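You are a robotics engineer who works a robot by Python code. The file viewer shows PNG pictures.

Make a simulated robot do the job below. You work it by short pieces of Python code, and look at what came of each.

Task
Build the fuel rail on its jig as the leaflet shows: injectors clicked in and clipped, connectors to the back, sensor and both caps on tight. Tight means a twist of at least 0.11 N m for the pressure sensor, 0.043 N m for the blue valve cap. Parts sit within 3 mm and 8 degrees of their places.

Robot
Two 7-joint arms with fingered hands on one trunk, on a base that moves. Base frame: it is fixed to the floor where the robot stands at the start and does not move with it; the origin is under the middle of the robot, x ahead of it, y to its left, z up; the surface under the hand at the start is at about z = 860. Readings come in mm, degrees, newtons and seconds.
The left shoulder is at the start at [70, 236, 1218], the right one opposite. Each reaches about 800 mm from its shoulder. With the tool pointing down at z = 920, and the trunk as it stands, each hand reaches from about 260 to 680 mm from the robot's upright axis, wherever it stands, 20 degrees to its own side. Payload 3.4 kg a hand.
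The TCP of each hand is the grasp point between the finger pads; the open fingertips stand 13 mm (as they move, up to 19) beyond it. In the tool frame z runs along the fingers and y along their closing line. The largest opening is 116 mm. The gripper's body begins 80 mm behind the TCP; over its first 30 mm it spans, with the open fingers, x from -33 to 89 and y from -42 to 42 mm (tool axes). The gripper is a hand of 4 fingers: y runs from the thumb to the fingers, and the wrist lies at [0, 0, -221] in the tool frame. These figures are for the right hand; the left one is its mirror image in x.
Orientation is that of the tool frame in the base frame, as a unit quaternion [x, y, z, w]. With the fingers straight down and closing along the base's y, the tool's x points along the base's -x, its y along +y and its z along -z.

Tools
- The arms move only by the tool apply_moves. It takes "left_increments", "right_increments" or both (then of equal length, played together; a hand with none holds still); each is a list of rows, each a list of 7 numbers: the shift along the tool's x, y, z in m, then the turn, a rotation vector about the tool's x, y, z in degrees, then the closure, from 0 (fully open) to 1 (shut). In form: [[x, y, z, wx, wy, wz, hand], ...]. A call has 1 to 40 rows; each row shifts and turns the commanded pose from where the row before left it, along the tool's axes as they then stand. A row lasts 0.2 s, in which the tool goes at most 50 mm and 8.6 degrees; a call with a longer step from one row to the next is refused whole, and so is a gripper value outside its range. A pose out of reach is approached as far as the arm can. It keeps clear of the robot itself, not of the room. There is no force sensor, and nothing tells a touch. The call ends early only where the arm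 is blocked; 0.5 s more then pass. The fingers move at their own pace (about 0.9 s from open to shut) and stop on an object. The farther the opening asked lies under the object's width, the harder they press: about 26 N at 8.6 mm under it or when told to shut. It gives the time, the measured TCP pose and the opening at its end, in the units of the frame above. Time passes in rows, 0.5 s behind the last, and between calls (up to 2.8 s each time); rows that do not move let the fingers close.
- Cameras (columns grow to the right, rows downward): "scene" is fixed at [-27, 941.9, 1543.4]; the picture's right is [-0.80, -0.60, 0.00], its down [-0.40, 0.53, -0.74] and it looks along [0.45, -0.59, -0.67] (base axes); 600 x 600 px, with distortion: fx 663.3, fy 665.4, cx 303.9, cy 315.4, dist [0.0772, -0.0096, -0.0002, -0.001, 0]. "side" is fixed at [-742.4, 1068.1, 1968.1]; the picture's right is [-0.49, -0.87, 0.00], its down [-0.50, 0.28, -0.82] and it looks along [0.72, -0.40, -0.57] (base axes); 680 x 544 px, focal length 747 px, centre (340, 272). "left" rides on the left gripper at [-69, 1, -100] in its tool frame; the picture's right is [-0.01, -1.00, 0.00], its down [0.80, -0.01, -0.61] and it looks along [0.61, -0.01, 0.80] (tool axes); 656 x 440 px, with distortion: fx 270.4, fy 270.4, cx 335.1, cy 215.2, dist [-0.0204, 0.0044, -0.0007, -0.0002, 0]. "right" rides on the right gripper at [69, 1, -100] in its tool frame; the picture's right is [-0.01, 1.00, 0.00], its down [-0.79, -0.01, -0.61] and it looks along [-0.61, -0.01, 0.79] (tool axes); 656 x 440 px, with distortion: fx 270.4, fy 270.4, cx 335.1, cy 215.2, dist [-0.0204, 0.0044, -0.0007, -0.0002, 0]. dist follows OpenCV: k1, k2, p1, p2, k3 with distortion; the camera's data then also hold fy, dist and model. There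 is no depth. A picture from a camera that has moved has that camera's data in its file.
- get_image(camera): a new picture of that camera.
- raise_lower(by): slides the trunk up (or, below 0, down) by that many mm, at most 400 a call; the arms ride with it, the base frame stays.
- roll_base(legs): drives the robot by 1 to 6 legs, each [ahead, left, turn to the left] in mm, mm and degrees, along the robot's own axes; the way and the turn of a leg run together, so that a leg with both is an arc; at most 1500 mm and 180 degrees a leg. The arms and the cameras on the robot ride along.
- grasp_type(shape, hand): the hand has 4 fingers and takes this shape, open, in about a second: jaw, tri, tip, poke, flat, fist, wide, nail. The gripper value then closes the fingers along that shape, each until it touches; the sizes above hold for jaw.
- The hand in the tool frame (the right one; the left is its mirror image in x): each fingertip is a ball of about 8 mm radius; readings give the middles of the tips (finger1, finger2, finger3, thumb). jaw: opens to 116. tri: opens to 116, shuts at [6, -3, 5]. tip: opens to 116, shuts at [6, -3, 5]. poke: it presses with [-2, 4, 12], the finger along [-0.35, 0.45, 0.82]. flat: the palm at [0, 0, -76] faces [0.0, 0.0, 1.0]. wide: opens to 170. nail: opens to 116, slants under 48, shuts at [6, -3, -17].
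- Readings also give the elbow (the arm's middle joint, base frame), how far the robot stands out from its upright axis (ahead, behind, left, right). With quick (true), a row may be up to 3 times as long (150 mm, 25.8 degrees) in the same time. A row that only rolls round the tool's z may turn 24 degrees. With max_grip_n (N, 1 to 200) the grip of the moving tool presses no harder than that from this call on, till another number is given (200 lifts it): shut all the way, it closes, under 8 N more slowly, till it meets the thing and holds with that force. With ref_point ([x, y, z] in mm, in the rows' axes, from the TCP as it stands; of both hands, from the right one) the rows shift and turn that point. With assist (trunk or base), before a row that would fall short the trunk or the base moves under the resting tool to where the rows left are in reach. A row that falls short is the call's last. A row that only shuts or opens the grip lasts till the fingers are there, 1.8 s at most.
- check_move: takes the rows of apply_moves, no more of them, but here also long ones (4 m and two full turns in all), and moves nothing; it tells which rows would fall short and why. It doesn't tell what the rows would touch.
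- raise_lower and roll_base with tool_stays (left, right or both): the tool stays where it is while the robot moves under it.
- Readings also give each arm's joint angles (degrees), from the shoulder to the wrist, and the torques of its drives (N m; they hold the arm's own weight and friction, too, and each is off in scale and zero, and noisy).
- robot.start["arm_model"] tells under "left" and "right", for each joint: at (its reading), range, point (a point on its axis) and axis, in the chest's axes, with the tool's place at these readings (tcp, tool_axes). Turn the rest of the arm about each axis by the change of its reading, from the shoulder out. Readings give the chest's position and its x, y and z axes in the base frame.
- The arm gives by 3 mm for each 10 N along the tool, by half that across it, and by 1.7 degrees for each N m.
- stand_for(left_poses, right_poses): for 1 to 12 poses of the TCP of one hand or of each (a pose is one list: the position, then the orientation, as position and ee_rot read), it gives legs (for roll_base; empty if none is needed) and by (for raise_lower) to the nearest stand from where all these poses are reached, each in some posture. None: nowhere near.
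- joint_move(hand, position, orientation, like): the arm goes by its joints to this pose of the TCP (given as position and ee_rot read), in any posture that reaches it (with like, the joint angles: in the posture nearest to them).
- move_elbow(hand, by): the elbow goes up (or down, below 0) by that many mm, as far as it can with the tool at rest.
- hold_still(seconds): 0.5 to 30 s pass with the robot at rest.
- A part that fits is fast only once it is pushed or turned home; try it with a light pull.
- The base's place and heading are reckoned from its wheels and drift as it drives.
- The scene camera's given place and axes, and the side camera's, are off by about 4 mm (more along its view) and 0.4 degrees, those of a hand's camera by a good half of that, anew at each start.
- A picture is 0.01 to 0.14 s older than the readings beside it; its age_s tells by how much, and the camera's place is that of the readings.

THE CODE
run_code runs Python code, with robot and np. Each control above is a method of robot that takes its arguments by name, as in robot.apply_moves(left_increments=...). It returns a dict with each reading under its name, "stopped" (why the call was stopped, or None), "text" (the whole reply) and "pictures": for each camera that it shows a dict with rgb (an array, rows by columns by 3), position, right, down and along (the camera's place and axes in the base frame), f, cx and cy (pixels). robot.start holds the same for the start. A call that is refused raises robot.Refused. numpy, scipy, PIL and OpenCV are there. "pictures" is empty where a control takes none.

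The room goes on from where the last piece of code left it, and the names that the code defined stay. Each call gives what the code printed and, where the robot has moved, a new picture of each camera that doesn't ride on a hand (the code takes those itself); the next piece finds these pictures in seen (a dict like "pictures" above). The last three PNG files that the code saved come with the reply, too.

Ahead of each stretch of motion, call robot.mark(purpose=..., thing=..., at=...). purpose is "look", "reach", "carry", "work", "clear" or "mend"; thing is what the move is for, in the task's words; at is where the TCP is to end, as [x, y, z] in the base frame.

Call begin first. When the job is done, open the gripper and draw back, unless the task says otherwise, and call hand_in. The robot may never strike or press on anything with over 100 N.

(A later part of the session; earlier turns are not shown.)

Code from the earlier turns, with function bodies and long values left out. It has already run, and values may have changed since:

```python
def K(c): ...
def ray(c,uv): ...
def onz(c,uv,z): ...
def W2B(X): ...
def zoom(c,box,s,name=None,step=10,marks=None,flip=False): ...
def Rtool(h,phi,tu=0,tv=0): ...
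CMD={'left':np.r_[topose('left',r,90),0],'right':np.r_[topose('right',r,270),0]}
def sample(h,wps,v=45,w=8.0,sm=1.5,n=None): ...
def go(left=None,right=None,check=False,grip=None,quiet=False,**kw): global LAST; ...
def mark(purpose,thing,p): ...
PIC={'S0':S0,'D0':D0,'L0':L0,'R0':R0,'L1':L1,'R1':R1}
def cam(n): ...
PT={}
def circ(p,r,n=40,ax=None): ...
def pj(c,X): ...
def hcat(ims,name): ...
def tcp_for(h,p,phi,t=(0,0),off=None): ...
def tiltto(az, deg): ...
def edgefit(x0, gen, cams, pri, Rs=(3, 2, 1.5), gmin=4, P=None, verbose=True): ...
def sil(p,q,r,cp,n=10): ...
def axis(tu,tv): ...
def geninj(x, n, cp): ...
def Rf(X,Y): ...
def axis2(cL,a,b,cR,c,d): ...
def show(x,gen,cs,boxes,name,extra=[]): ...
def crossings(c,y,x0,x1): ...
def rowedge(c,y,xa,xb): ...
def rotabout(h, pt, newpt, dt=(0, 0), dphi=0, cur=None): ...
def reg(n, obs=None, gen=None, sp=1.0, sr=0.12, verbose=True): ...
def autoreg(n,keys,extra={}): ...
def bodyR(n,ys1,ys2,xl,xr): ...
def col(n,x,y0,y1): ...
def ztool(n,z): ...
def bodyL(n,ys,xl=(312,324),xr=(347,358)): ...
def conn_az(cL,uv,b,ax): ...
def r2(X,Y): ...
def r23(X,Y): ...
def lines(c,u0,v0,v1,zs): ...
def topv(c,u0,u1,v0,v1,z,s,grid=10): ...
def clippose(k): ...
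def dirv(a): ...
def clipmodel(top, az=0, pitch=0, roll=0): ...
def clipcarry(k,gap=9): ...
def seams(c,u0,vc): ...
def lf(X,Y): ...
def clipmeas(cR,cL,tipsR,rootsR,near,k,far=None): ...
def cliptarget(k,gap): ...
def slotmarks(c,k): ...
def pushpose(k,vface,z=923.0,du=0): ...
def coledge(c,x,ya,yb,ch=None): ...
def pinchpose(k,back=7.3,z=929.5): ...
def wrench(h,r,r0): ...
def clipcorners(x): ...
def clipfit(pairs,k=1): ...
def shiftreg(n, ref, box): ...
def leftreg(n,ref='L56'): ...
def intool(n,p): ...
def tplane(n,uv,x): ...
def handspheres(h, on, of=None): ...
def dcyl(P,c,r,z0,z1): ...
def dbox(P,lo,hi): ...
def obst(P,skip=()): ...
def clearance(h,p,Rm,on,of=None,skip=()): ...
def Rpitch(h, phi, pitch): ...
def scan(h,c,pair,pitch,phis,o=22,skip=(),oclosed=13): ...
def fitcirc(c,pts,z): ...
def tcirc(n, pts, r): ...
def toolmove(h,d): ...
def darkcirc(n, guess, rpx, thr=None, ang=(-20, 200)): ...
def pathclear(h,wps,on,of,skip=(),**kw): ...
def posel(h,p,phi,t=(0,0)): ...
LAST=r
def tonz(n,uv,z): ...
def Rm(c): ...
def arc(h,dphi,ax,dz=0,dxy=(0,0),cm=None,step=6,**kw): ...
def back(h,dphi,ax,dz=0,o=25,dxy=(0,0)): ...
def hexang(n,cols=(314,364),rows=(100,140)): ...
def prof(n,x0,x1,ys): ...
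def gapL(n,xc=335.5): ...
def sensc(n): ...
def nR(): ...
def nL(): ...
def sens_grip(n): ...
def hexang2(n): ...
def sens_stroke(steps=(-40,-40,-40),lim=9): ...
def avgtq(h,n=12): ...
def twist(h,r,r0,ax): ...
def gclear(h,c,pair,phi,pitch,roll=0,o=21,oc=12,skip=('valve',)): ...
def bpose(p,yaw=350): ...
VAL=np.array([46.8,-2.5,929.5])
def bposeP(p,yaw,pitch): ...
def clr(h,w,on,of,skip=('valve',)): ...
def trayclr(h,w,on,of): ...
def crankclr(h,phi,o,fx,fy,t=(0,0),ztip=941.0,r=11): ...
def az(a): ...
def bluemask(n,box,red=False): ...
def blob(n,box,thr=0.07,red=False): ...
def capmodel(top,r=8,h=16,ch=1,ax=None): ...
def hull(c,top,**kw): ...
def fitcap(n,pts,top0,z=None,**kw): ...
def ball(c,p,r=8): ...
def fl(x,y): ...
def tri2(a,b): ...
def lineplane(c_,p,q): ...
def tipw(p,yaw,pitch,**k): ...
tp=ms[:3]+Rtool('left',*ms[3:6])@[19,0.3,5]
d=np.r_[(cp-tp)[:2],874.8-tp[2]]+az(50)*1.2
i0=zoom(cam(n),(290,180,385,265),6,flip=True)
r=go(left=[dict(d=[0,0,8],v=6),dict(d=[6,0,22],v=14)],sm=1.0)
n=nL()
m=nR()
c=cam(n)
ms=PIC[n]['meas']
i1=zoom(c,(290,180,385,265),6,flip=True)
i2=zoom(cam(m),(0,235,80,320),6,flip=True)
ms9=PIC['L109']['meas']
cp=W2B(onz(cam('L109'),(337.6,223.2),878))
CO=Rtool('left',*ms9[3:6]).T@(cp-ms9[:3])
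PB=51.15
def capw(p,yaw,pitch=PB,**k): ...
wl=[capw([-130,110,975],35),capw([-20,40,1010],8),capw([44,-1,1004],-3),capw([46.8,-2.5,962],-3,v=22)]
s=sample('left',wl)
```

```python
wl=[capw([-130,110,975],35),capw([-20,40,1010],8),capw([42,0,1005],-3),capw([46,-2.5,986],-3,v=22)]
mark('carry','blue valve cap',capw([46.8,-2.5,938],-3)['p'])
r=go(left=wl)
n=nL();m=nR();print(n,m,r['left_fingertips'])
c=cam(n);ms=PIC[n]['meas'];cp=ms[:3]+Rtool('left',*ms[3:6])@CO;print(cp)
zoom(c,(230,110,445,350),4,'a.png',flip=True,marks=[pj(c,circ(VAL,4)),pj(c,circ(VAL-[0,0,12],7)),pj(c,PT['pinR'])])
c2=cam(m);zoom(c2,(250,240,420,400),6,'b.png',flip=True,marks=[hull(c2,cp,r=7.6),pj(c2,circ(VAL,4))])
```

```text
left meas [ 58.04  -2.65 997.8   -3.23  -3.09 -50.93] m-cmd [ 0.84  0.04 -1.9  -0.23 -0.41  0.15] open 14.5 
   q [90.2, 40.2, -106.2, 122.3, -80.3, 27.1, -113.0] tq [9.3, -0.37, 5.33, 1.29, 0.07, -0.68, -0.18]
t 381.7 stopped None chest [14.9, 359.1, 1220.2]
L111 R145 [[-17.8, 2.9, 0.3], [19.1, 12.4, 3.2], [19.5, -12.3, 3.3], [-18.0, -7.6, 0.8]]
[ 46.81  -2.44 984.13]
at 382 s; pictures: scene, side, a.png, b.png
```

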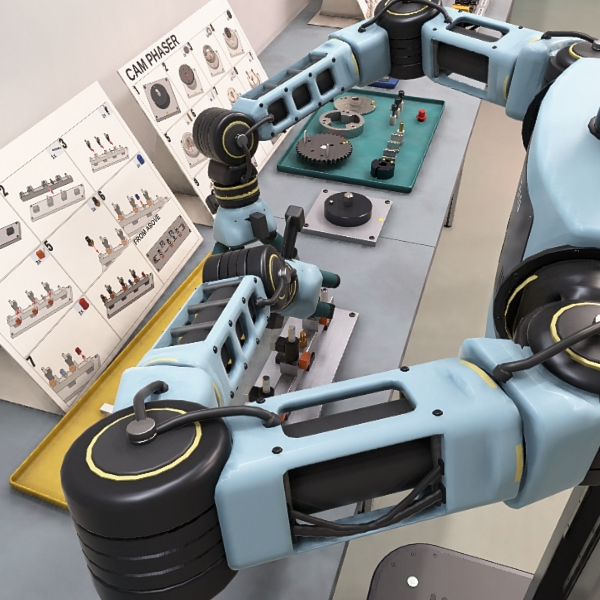

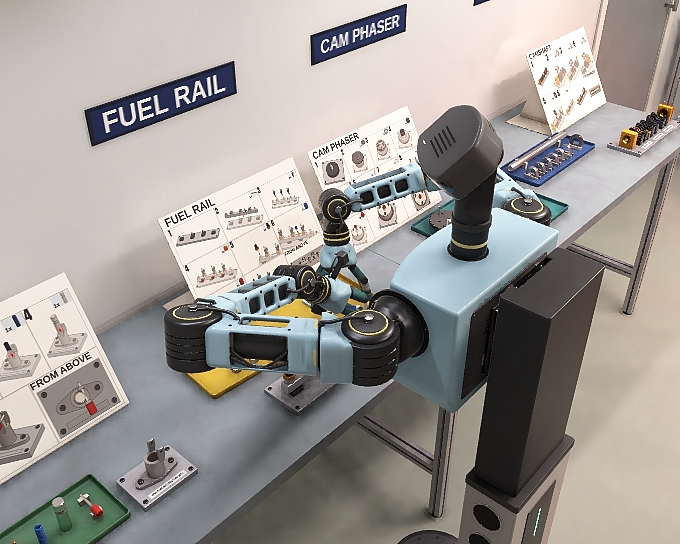

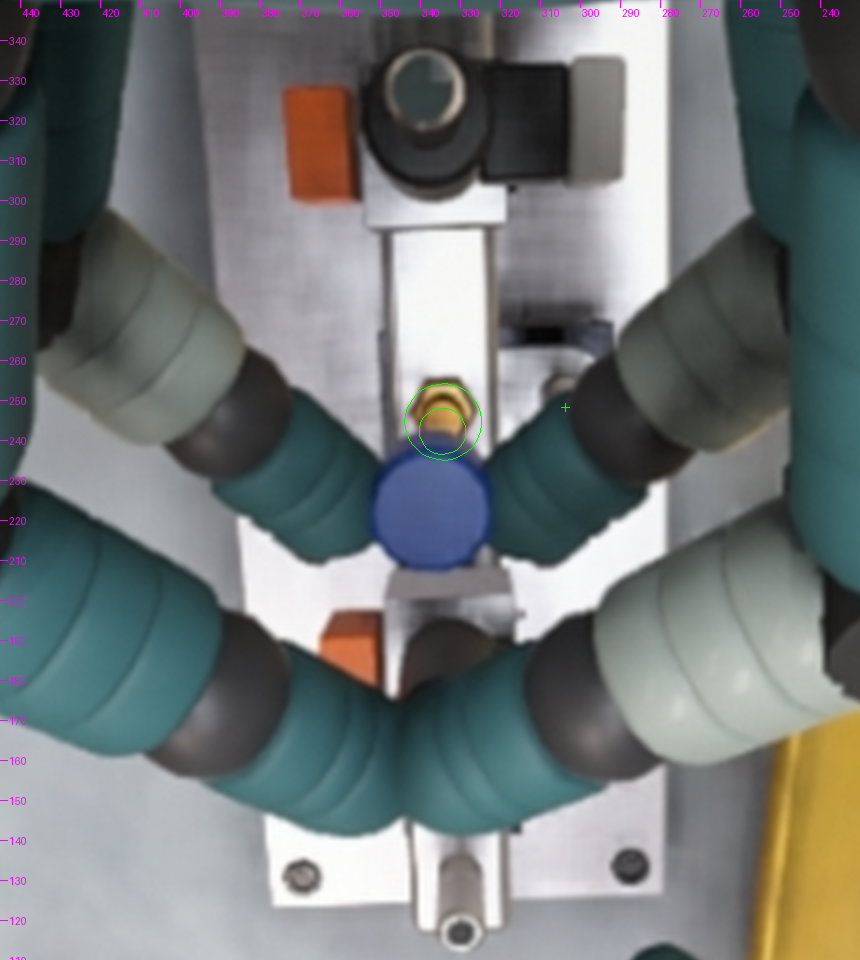

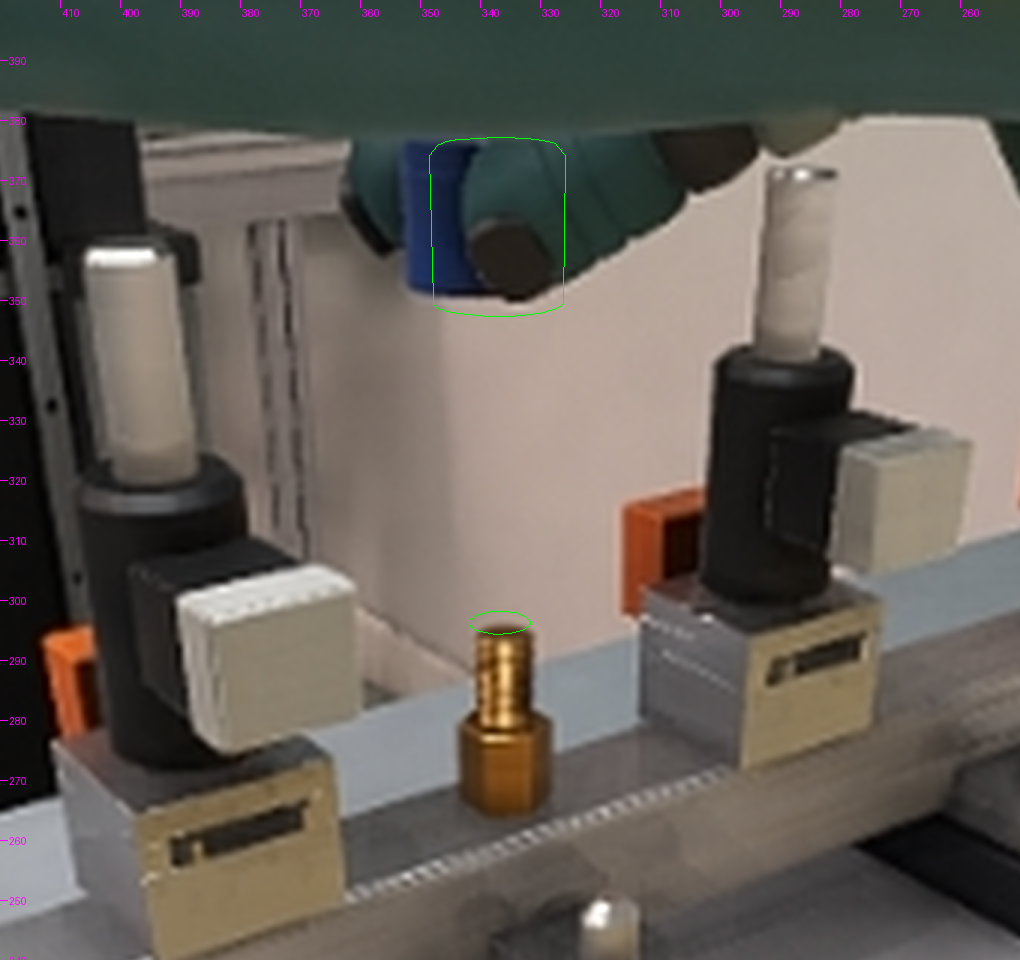

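```python
r=go(left=[dict(d=[-2.6,0.3,-37.5],v=14)],sm=1.0)
def vlook(s=7):
    n=nL();m=nR();print(n,m,LAST['left_fingertips'])
    c=cam(n);ms=PIC[n]['meas'];cp=ms[:3]+Rtool('left',*ms[3:6])@CO;print('cap',cp)
    zoom(c,(230,110,445,350),4,'a.png',flip=True)
    c2=cam(m);zoom(c2,(295,255,375,335),12,'b.png',flip=True)
    return n,m
n,m=vlook()
```

```text
left meas [ 52.91  -3.75 958.5   -3.23  -3.25 -50.9 ] m-cmd [-1.69 -1.36 -3.7  -0.23 -0.57  0.18] open 14.5 
   q [85.4, 40.1, -108.7, 120.1, -83.3, 24.3, -116.1] tq [9.45, -1.09, 5.31, 1.69, 0.06, -0.74, -0.12]
t 383.0 stopped None chest [14.8, 359.2, 1220.2]
L112 R146 [[-17.8, 2.9, 0.3], [19.1, 12.4, 3.2], [19.5, -12.3, 3.3], [-18.0, -7.6, 0.8]]
cap [ 41.67  -3.57 944.83]
at 383 s; pictures: scene, side, a.png, b.png
```

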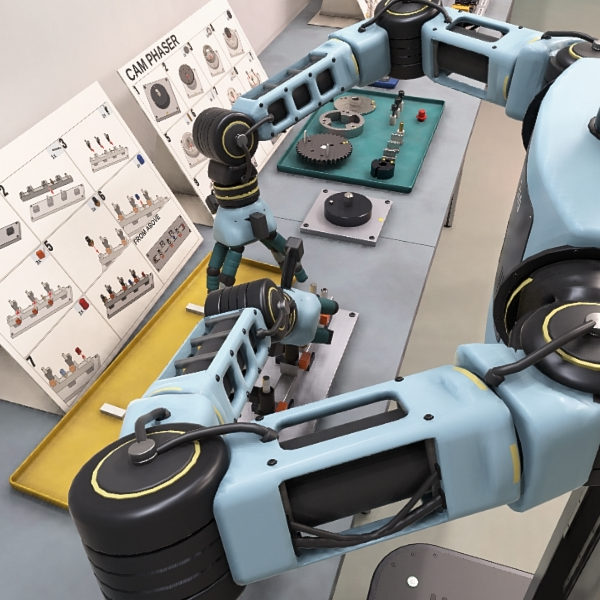

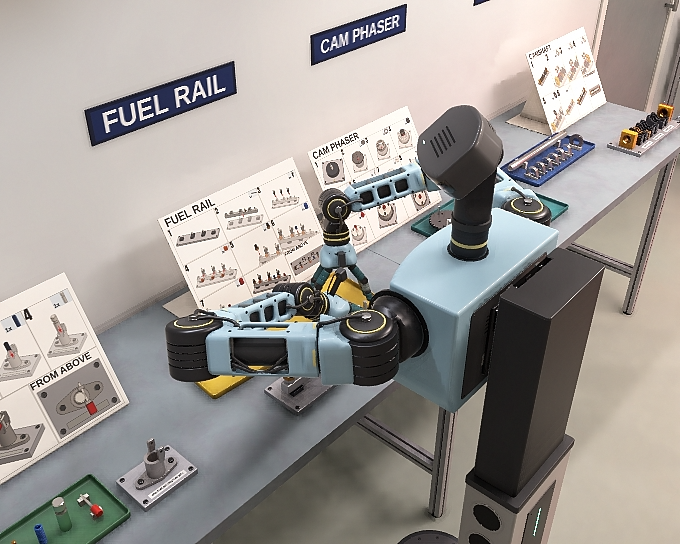

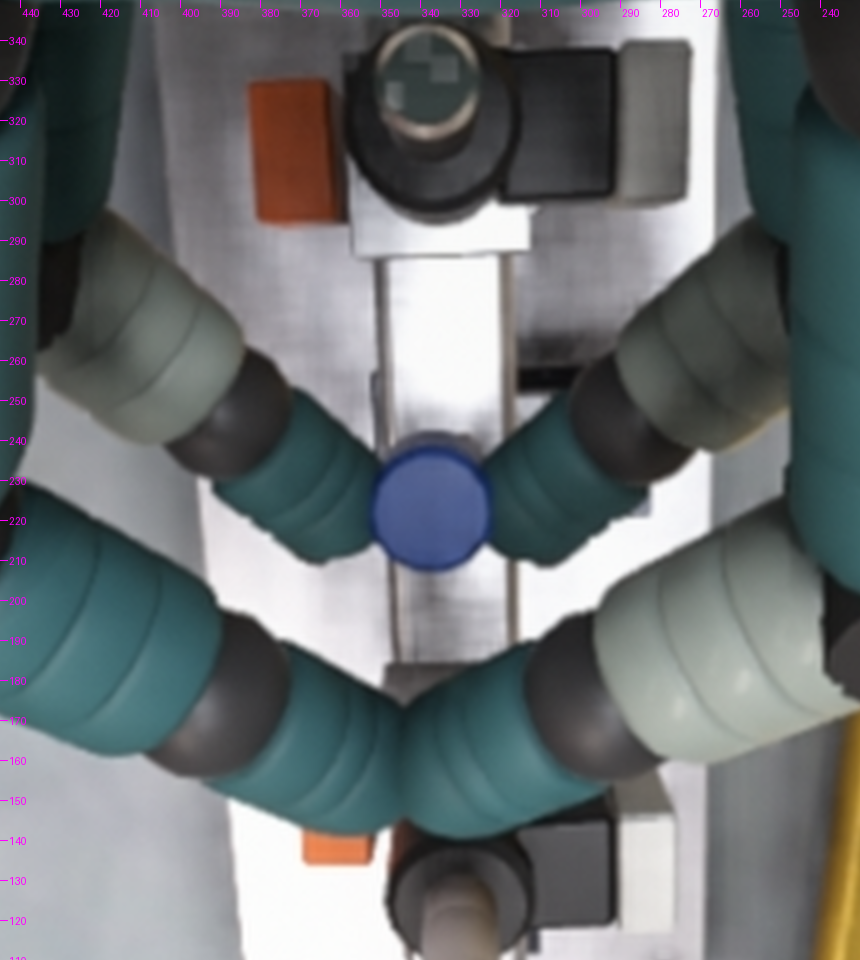

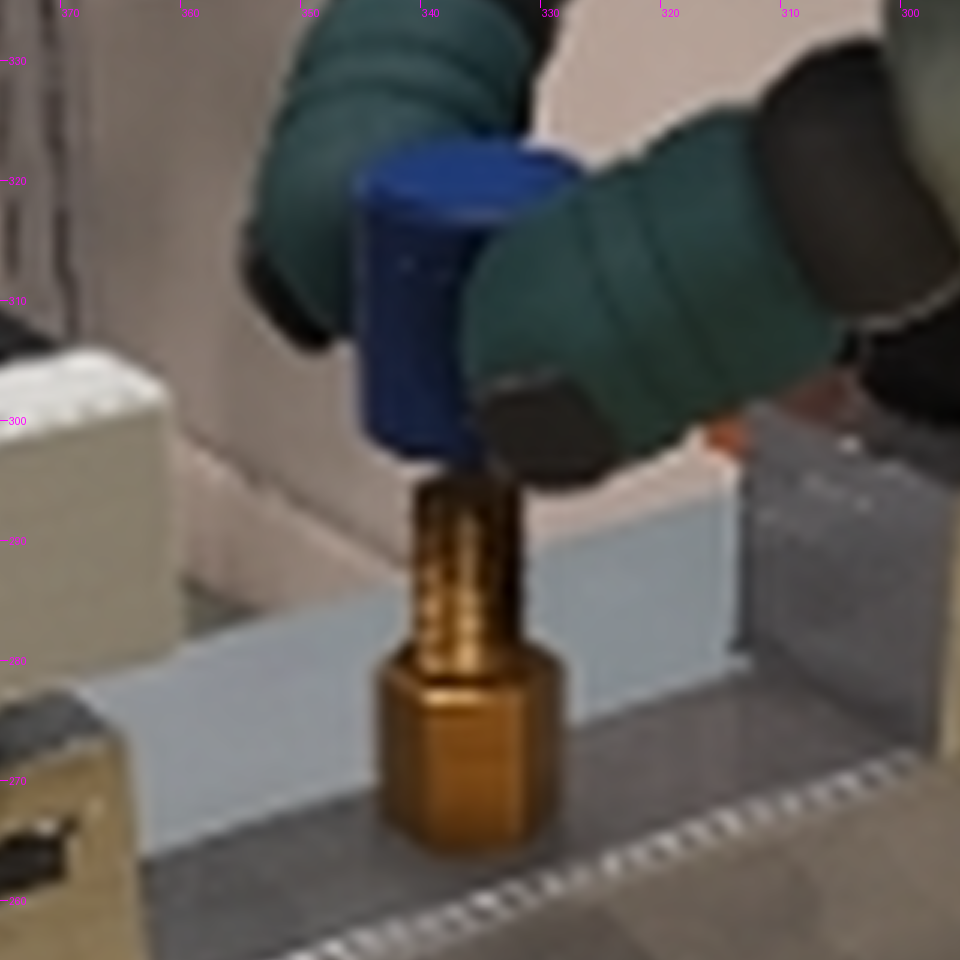

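```python
ca,cb=cam('L111'),cam('L112')
hcat([zoom(ca,(305,225,365,305),10,flip=True),zoom(cb,(300,200,370,300),8,flip=True)],'a.png')
for nm,z,pa,pb in (('cup2 FR',925.8,(353.8,293.2),(356.3,286.2)),('cup2 BR',925.8,(318.5,294.5),(312.6,287.6)),('stem2',981,(339,327.6),(338.2,329.7)),('clip2',935,(372.3,300.3),(380.8,294.5))):
    print(nm,W2B(onz(ca,pa,z)),W2B(onz(cb,pb,z)))
print('hex',W2B(onz(ca,(334.6,247.3),917.5)))
print('cap',W2B(onz(cb,(337.4,223.0),944.83)),tcirc('L112',darkcirc('L112',(337.4,223),15,ang=(-140,-40)),7.55))
```

```text
cup2 FR [ 12.15 -13.91 925.8 ] [ 12.98 -13.1  925.8 ]
cup2 BR [ 12.55   9.85 925.8 ] [ 13.44  10.23 925.8 ]
stem2 [ -0.2  -1.8 981. ] [  0.95  -1.48 981.  ]
clip2 [  7.6  -24.72 935.  ] [  8.56 -24.24 935.  ]
hex [ 44.71  -2.71 917.5 ]
cap [ 43.94  -4.21 944.83] (array([ -74.66,    2.96, -101.53]), np.float64(2.254845199445299e-10))
at 383 s; pictures: a.png
```

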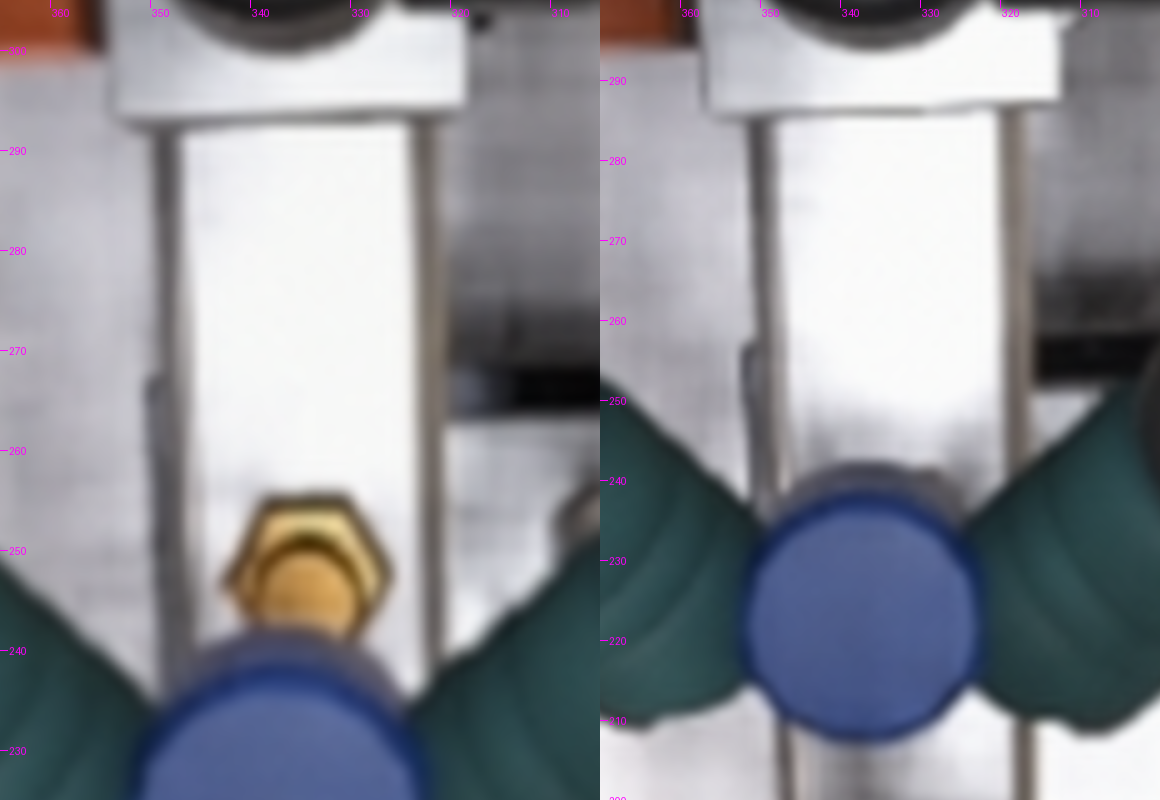

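```python
r=go(left=[dict(d=[1.6,1.8,-1.5],v=1.5),dict(d=[0,0,0],n=1)],sm=1.0)
n,m=vlook()
def capcam(n,uv=(337.4,223.0)):
    c=cam(n);c9=cam('L109');dist=np.linalg.norm(onz(c9,(337.6,223.2),878)-c9['position']);d=ray(c,uv);return W2B(c['position']+d/np.linalg.norm(d)*dist)
print(capcam('L112'),capcam(n))
hcat([zoom(cam(n),(300,200,370,300),8,flip=True),zoom(cam(m),(305,255,365,330),11,flip=True)],'b.png')
```

```text
left meas [ 54.62  -3.38 957.6   -3.23  -3.25 -50.9 ] m-cmd [-1.58 -2.8  -3.1  -0.23 -0.57  0.18] open 14.5 
   q [85.2, 39.3, -108.6, 119.4, -83.4, 24.2, -116.0] tq [9.33, -0.99, 5.38, 1.56, 0.07, -0.75, -0.16]
t 384.0 stopped None chest [14.9, 359.2, 1220.2]
L113 R147 [[-17.8, 2.9, 0.3], [19.1, 12.4, 3.2], [19.5, -12.3, 3.3], [-18.0, -7.6, 0.8]]
cap [ 43.38  -3.2  943.93]
[ 43.88  -4.2  945.09] [ 44.93  -1.85 944.7 ]
at 384 s; pictures: scene, side, a.png, b.png
```

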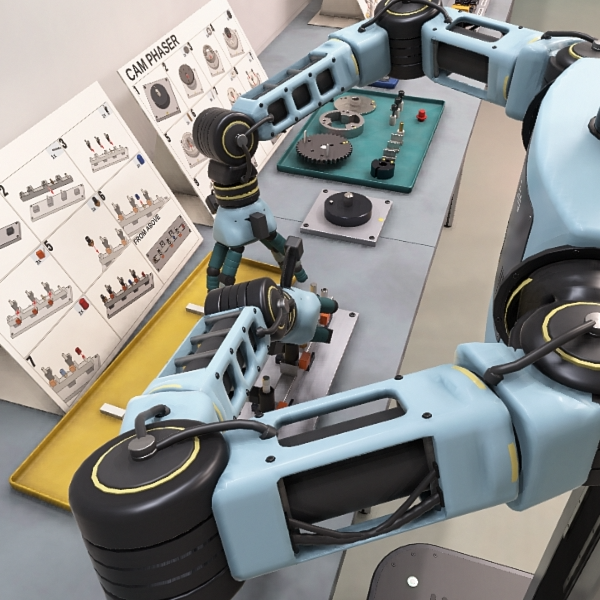

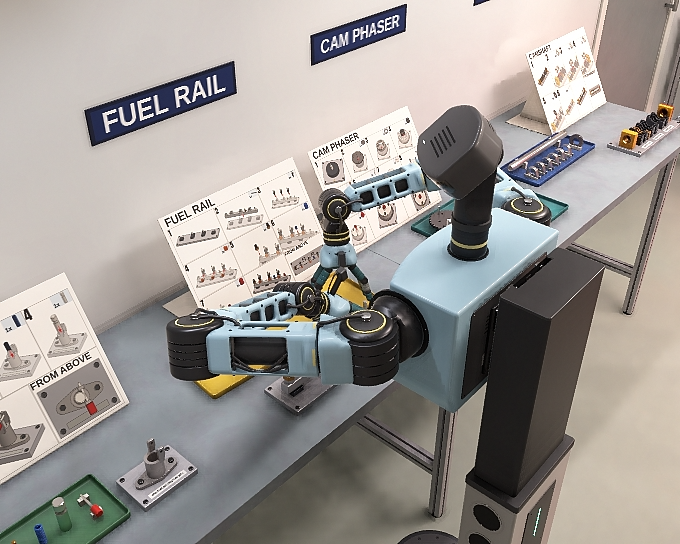

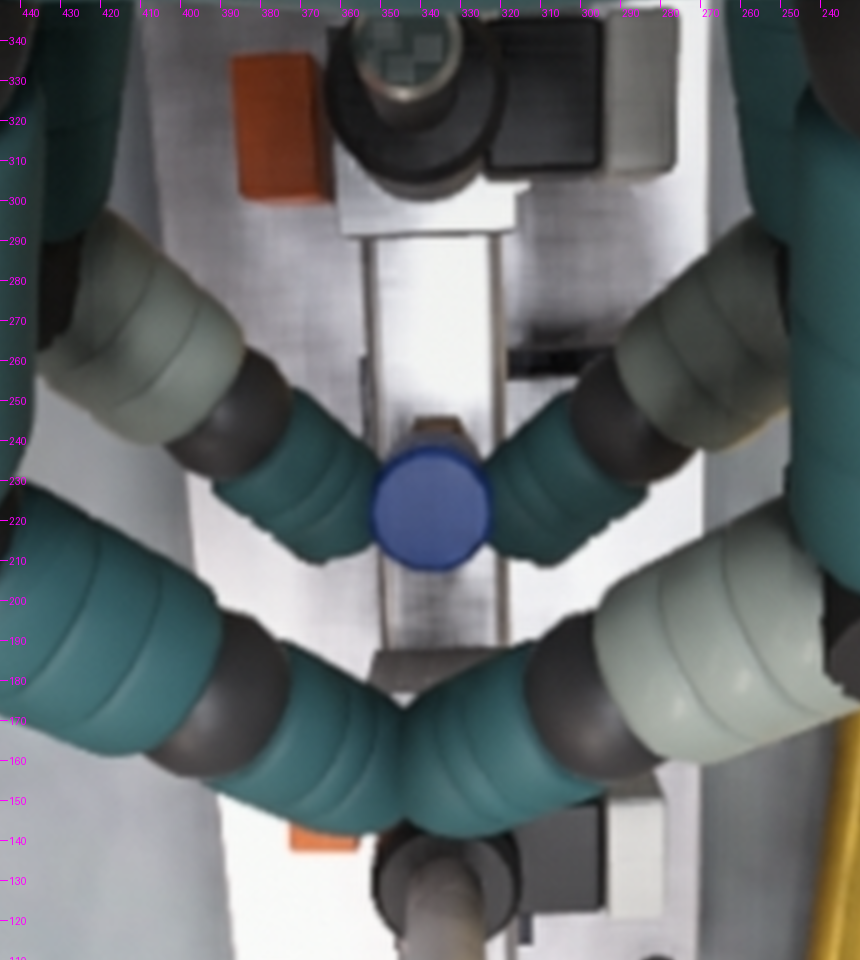

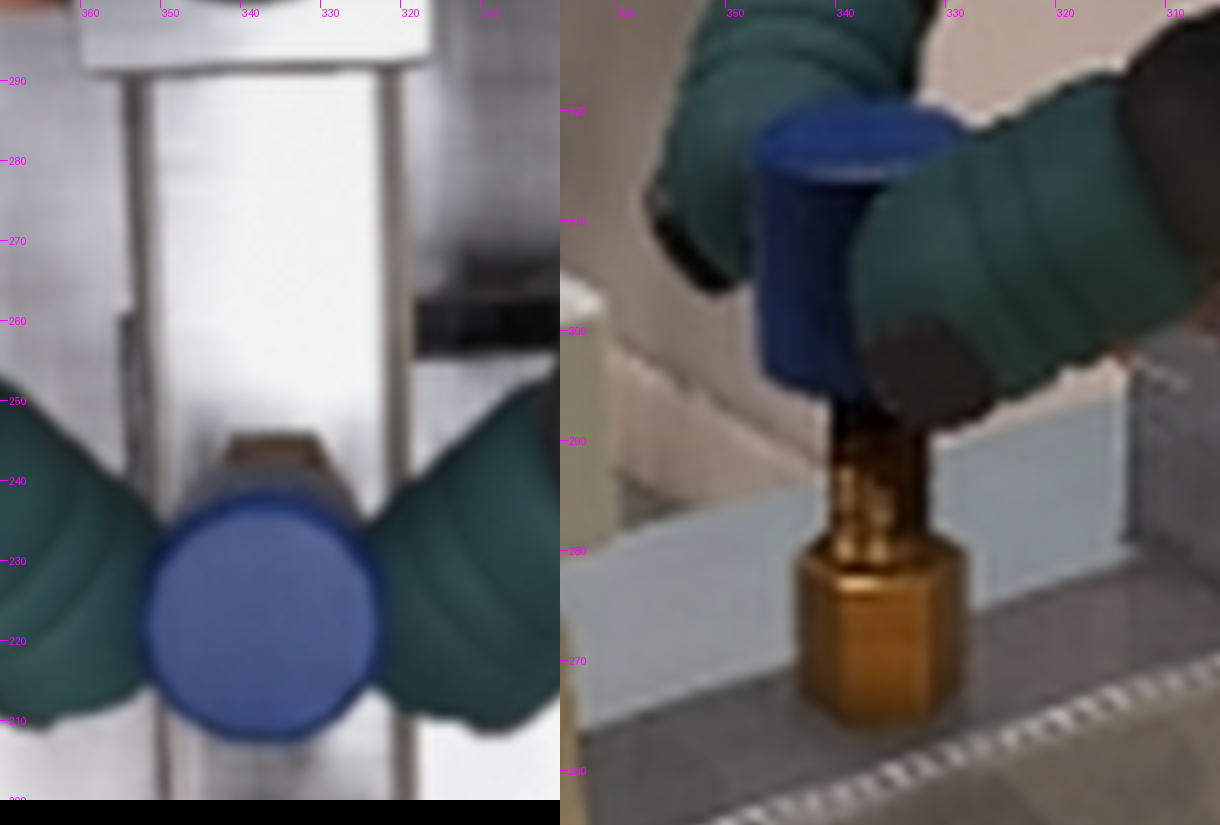

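```python
cb=cam('L113')
for nm,z,pa,pb in (('cup2 FR',925.8,(353.8,293.0),(359.7,291.3)),('cup2 BR',925.8,(318.5,294.3),(316.2,292.6)),('hex rear',907.5,(334.4,255.5),(335.7,246.0))):
    print(nm,W2B(onz(ca,pa,z)),W2B(onz(cb,pb,z)))
print('stud',W2B(onz(ca,(334.3,245),929.5)),'hex',W2B(onz(ca,(334.3,247),917.5)))
print(capcam('L113',(337.2,222.6)),W2B(onz(cb,(337.2,222.6),946.5)),'bottom rear',W2B(onz(cb,(337,242.2),930.5)))
```

```text
cup2 FR [ 12.28 -13.92 925.8 ] [ 11.32 -12.26 925.8 ]
cup2 BR [ 12.68   9.85 925.8 ] [ 11.87  10.81 925.8 ]
hex rear [ 39.66  -2.4  907.5 ] [ 38.31  -1.17 907.5 ]
stud [ 44.87  -2.39 929.5 ] hex [ 44.94  -2.5  917.5 ]
[ 45.13  -1.76 944.74] [ 44.76  -1.71 946.5 ] bottom rear [ 37.46  -1.51 930.5 ]
at 384 s; pictures: none, as the robot has not moved
```

```python
R0=LAST
r=go(left=[dict(d=[-1.0,0.4,-0.3],v=1.0),dict(d=[0,0,-5.5],v=2)],sm=1.0)
def vlook2():
    n=nL();m=nR();print(n,m,LAST['left_fingertips'])
    hcat([zoom(cam(n),(300,200,370,300),8,flip=True),zoom(cam(m),(305,255,365,330),11,flip=True)],'b.png');return n,m
n,m=vlook2();print(wrench('left',r,R0))
```

```text
left meas [ 54.82  -1.87 951.9   -3.23  -3.25 -50.9 ] m-cmd [-0.38 -1.68 -3.   -0.23 -0.57  0.18] open 14.5 
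   q [84.4, 39.3, -108.8, 118.9, -83.6, 23.8, -116.7] tq [9.7, -1.04, 5.29, 1.53, 0.05, -0.75, -0.1]
t 385.3 stopped None chest [14.9, 359.2, 1220.2]
L114 R148 [[-17.8, 2.9, 0.3], [19.1, 12.4, 3.2], [19.5, -12.3, 3.3], [-18.0, -7.6, 0.8]]
(array([ 0.08,  0.2 , -0.09]), array([-0.02,  0.03,  0.05]))
at 385 s; pictures: scene, side, b.png
```

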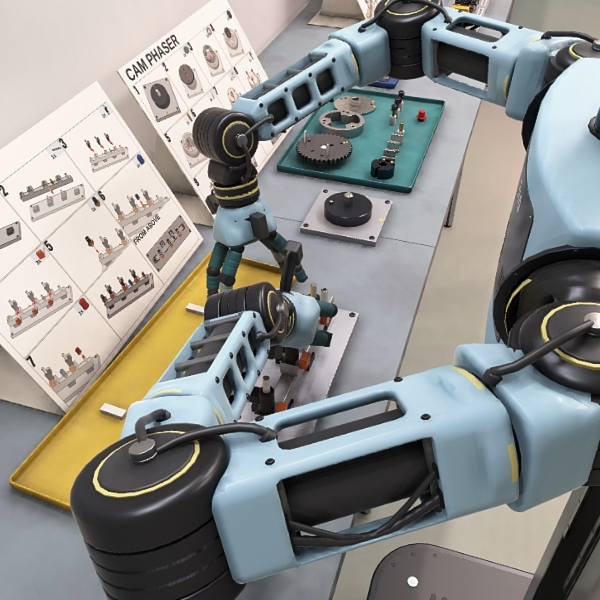

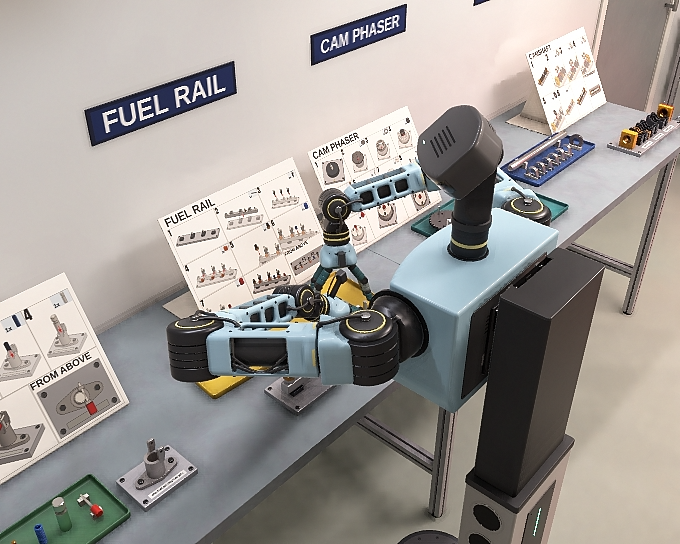

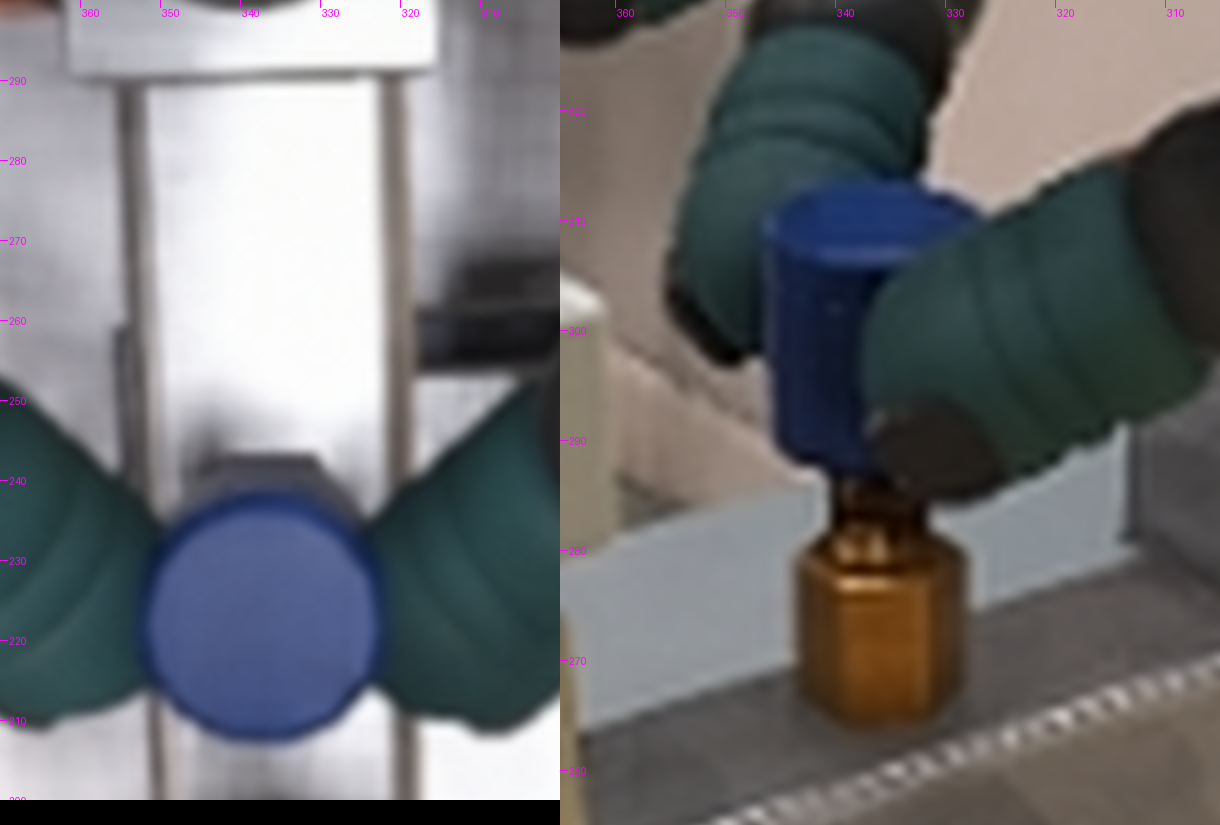

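```python
def capnow(): cm=CMD['left'];return cm[:3]+Rtool('left',*cm[3:6])@CO
r=go(left=[capw(capnow()+[0,0,-4.5],1,v=1.6)],sm=1.0)
n,m=vlook2();print(wrench('left',r,R0))
def captop(m,box=(322,285,352,330)):
    # row of the cap's rear top edge and column of its left side in the right camera
    S=bluemask(m,box);w=np.clip((S-0.10)/0.15,0,1);x0,y0=box[:2]
    col=w[:,int((334-x0)*8):int((339-x0)*8)].mean(1);i=np.where(col>.5)[0];top=y0+(i[-1]+1)/8
    row=w[i[-1]-8*12:i[-1]-8*7].mean(0);j=np.where(row>.5)[0];return round(top,2),round(x0+(j[-1]+1)/8,2)
for k in ('R146','R147','R148',m): print(k,captop(k),shiftreg(k,'R146',(355,240,400,330)))
```

```text
left meas [ 54.99  -1.08 949.7    0.94   0.83 -50.81] m-cmd [-0.2  -1.67 -0.7  -0.06 -0.06  0.34] open 14.5 
   q [87.7, 38.7, -113.0, 121.2, -95.7, 19.6, -101.2] tq [10.44, -0.99, 5.39, 1.59, -0.13, -0.73, -0.13]
t 386.5 stopped None chest [14.6, 359.2, 1220.2]
L115 R149 [[-17.8, 2.9, 0.3], [19.1, 12.4, 3.2], [19.5, -12.3, 3.3], [-18.0, -7.6, 0.8]]
(array([-0.53,  0.5 ,  0.5 ]), array([0.05, 0.06, 0.06]))
R146 (np.float64(323.62), np.float64(343.38)) (array([ 0., -0.], dtype=float32), 0.9999999889032384)
R147 (np.float64(320.62), np.float64(346.12)) (array([0.03, 0.08], dtype=float32), 0.9938806599895784)
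R148 (np.float64(313.5), np.float64(345.25)) (array([ 0.05, -0.08], dtype=float32), 0.9850114725517909)
R149 (np.float64(309.25), np.float64(343.25)) (array([-0.23, -0.39], dtype=float32), 0.9255012584841462)
at 387 s; pictures: scene, side, b.png
```

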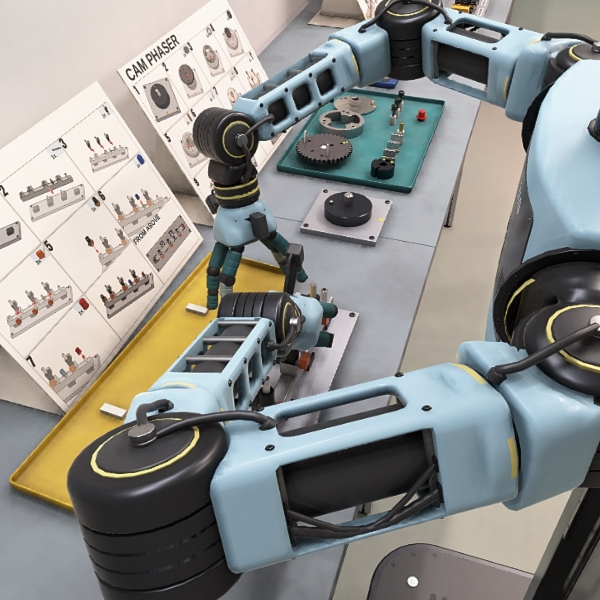

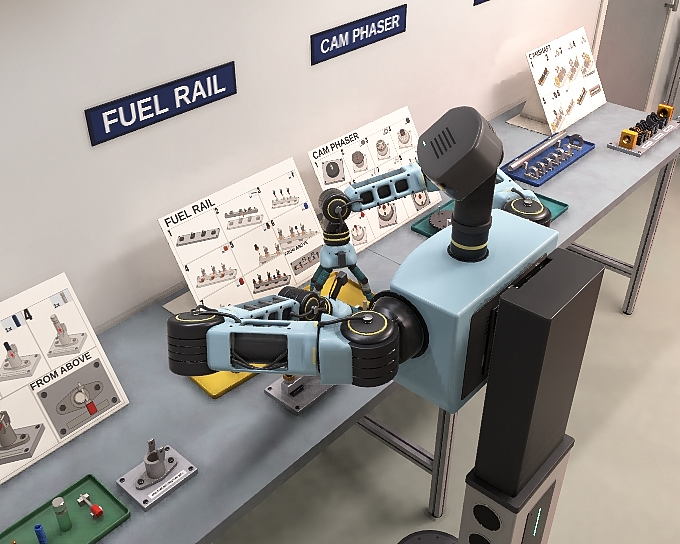

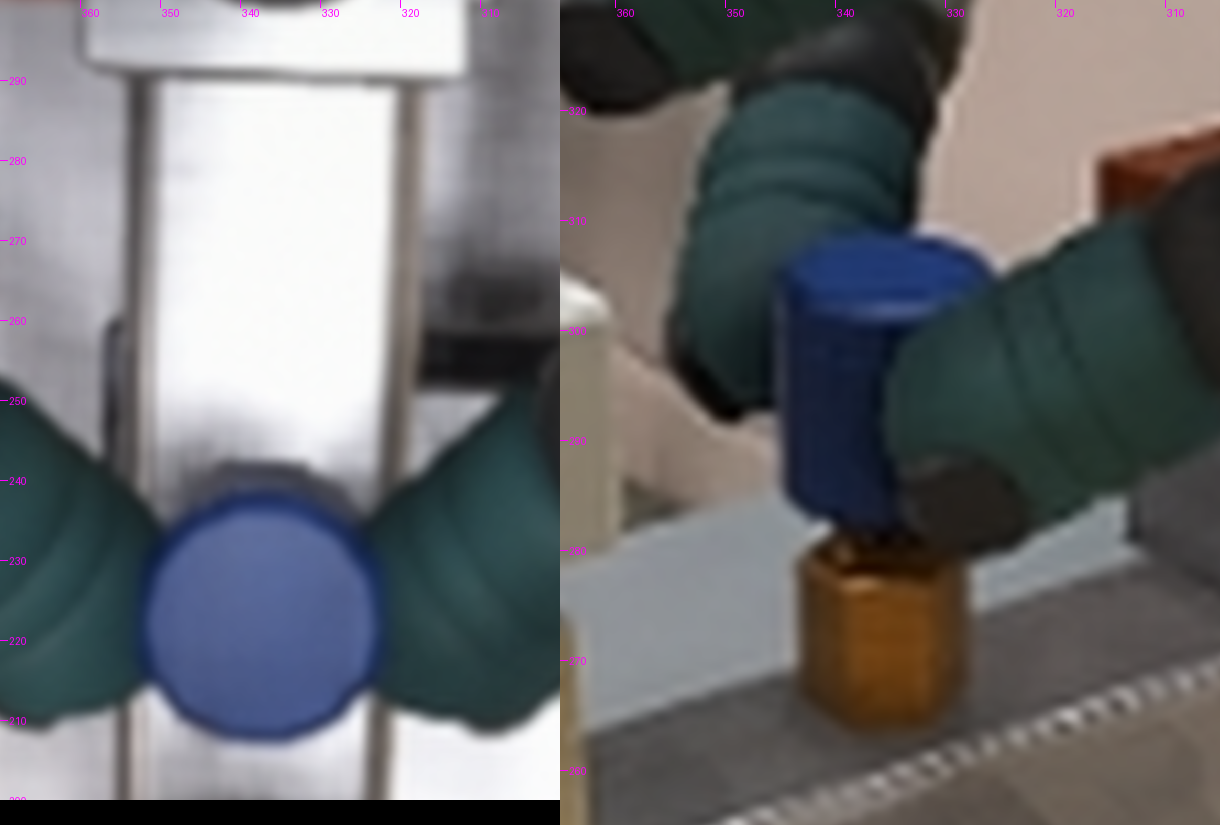

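```python
r=go(left=[dict(d=[0.3,-0.2,-3.0],v=1.2)],sm=1.0)
n,m=vlook2();print(wrench('left',r,R0));print(m,captop(m),shiftreg(m,'R146',(362,240,400,330)))
```

```text
left meas [ 55.84  -0.74 946.1    0.86   0.8  -50.85] m-cmd [ 0.36 -1.13 -1.3  -0.14 -0.1   0.29] open 14.5 
   q [87.4, 38.6, -113.1, 120.9, -96.1, 19.5, -101.2] tq [8.65, -0.82, 4.2, 0.88, -0.02, -0.25, -0.16]
t 387.5 stopped None chest [14.3, 359.3, 1220.3]
L116 R150 [[-17.8, 2.9, 0.3], [19.1, 12.4, 3.2], [19.5, -12.3, 3.3], [-18.0, -7.6, 0.8]]
(array([ 0.16,  0.7 , -3.26]), array([0., 0., 0.]))
R150 (np.float64(306.25), np.float64(342.75)) (array([-0.68, -0.58], dtype=float32), 0.9412794164497997)
at 388 s; pictures: scene, side, b.png
```

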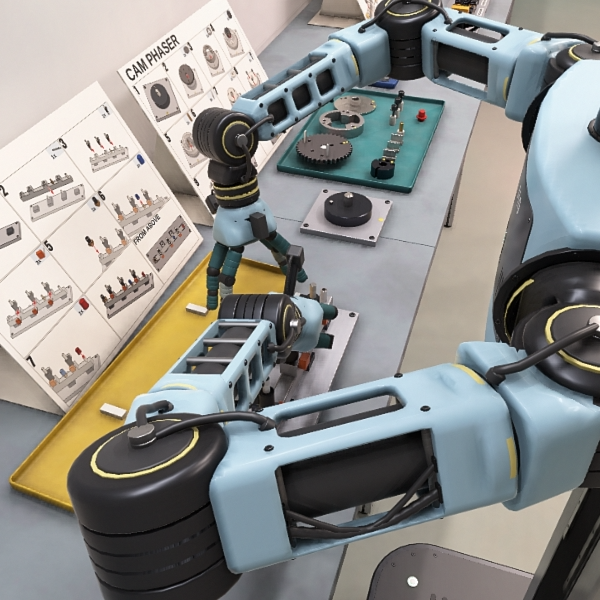

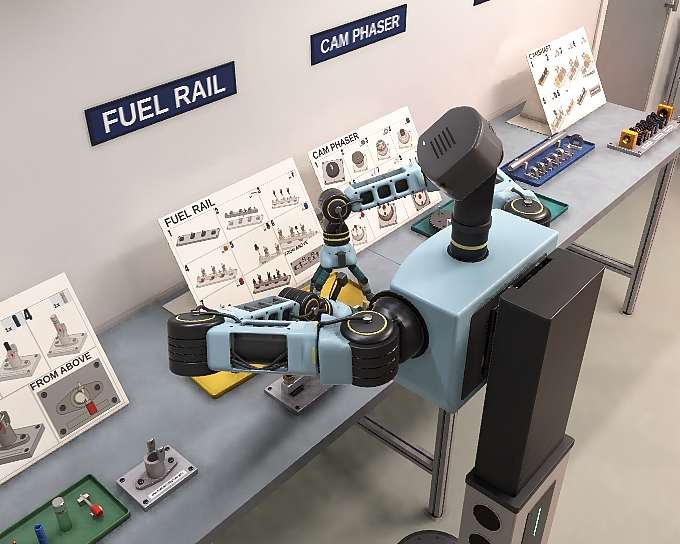

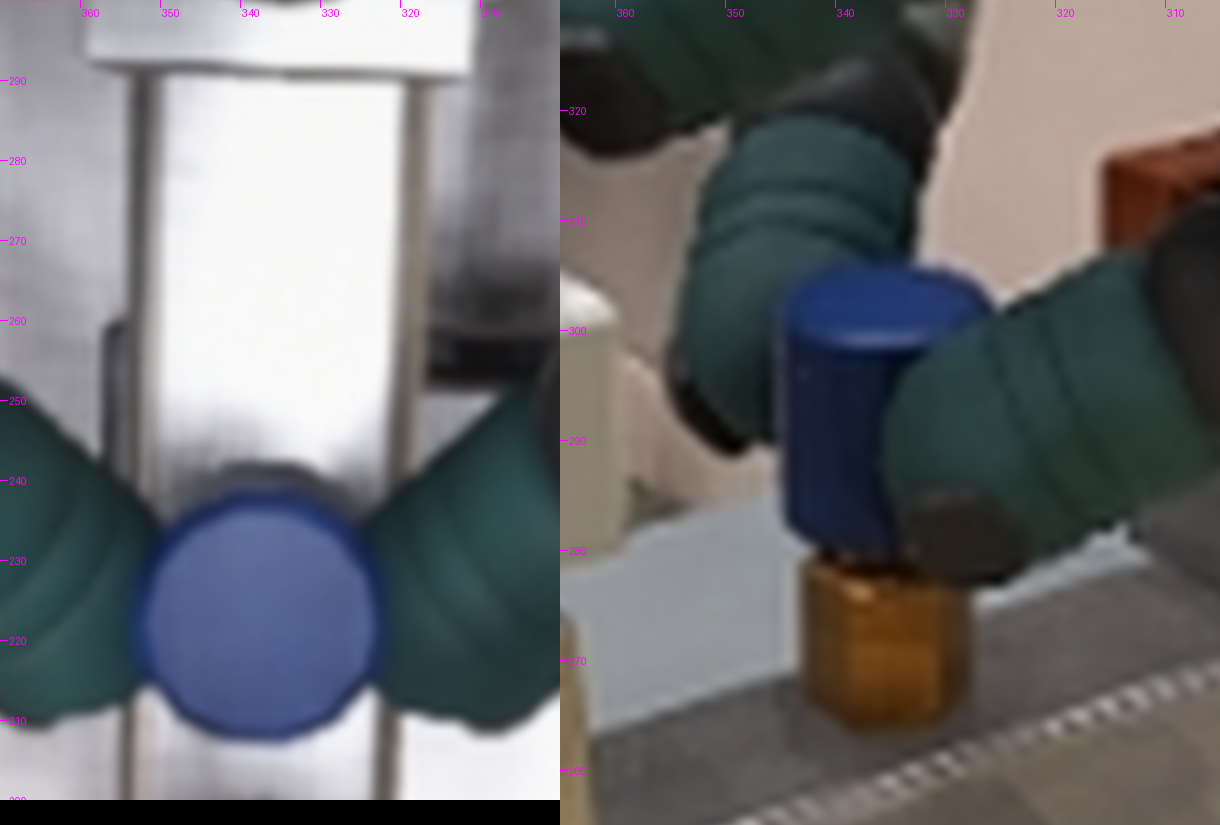

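```python
def stroke(y1,dz=0,w=4.0,**k):
    p=capnow();y0=CMD['left'][3];n_=max(2,int(np.ceil(abs(y1-y0)/5)))
    return [capw(p+[0,0,dz*i/n_],y0+(y1-y0)*i/n_,w=w,**k) for i in range(1,n_+1)]
for y in (1,-10,-18,-21,-24): 
    w_=capw([46.8,-2.5,936.5],y);print(y,clr('left',w_,-3,10),clr('left',w_,19,19))
wl=stroke(-21,-0.6)
mark('work','blue valve cap',wl[-1]['p'])
r=go(left=wl,sm=1.0)
n,m=vlook2();print(wrench('left',r,R0));print(m,captop(m),shiftreg(m,'R146',(362,240,400,330)))
zoom(cam(n),(200,90,475,350),3.5,'a.png',flip=True)
```

```text
1 (np.float64(2.806074271517538), 'inj3') (np.float64(4.5972823311655056), 'con3')
-10 (np.float64(1.5468685256980965), 'inj3') (np.float64(2.2022012369951742), 'con3')
-18 (np.float64(1.4517731437835977), 'inj3') (np.float64(0.5292700619463524), 'inj3')
-21 (np.float64(1.7527032781821053), 'inj3') (np.float64(-0.5569970690464334), 'inj3')
-24 (np.float64(0.635713209257494), 'inj2') (np.float64(-1.457777769271746), 'inj3')
left meas [ 54.17  -5.03 946.4  -21.31 -18.42 -47.51] m-cmd [-0.72 -1.19 -0.4  -0.31 -0.09  0.24] open 14.5 
   q [76.3, 35.4, -98.5, 106.8, -61.6, 42.6, -151.6] tq [8.33, -1.51, 3.75, 1.85, 0.23, 0.31, -0.15]
t 389.9 stopped None chest [14.7, 359.5, 1220.3]
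L117 R151 [[-17.8, 2.9, 0.3], [19.1, 12.4, 3.2], [19.2, -12.1, 2.0], [-18.0, -7.6, 0.8]]
(array([-3.53, -2.9 , -0.68]), array([-0.09, -0.02, -0.06]))
Traceback (most recent call last):
  File "code201", line 9, in <module>
    n,m=vlook2();print(wrench('left',r,R0));print(m,captop(m),shiftreg(m,'R146',(362,240,400,330)))
                                                    ~~~~~~^^^
  File "code199", line 8, in captop
    row=w[i[-1]-8*12:i[-1]-8*7].mean(0);j=np.where(row>.5)[0];return round(top,2),round(x0+(j[-1]+1)/8,2)
                                                                                            ~^^^^
IndexError: index -1 is out of bounds for axis 0 with size 0
at 390 s; pictures: scene, side, b.png
```

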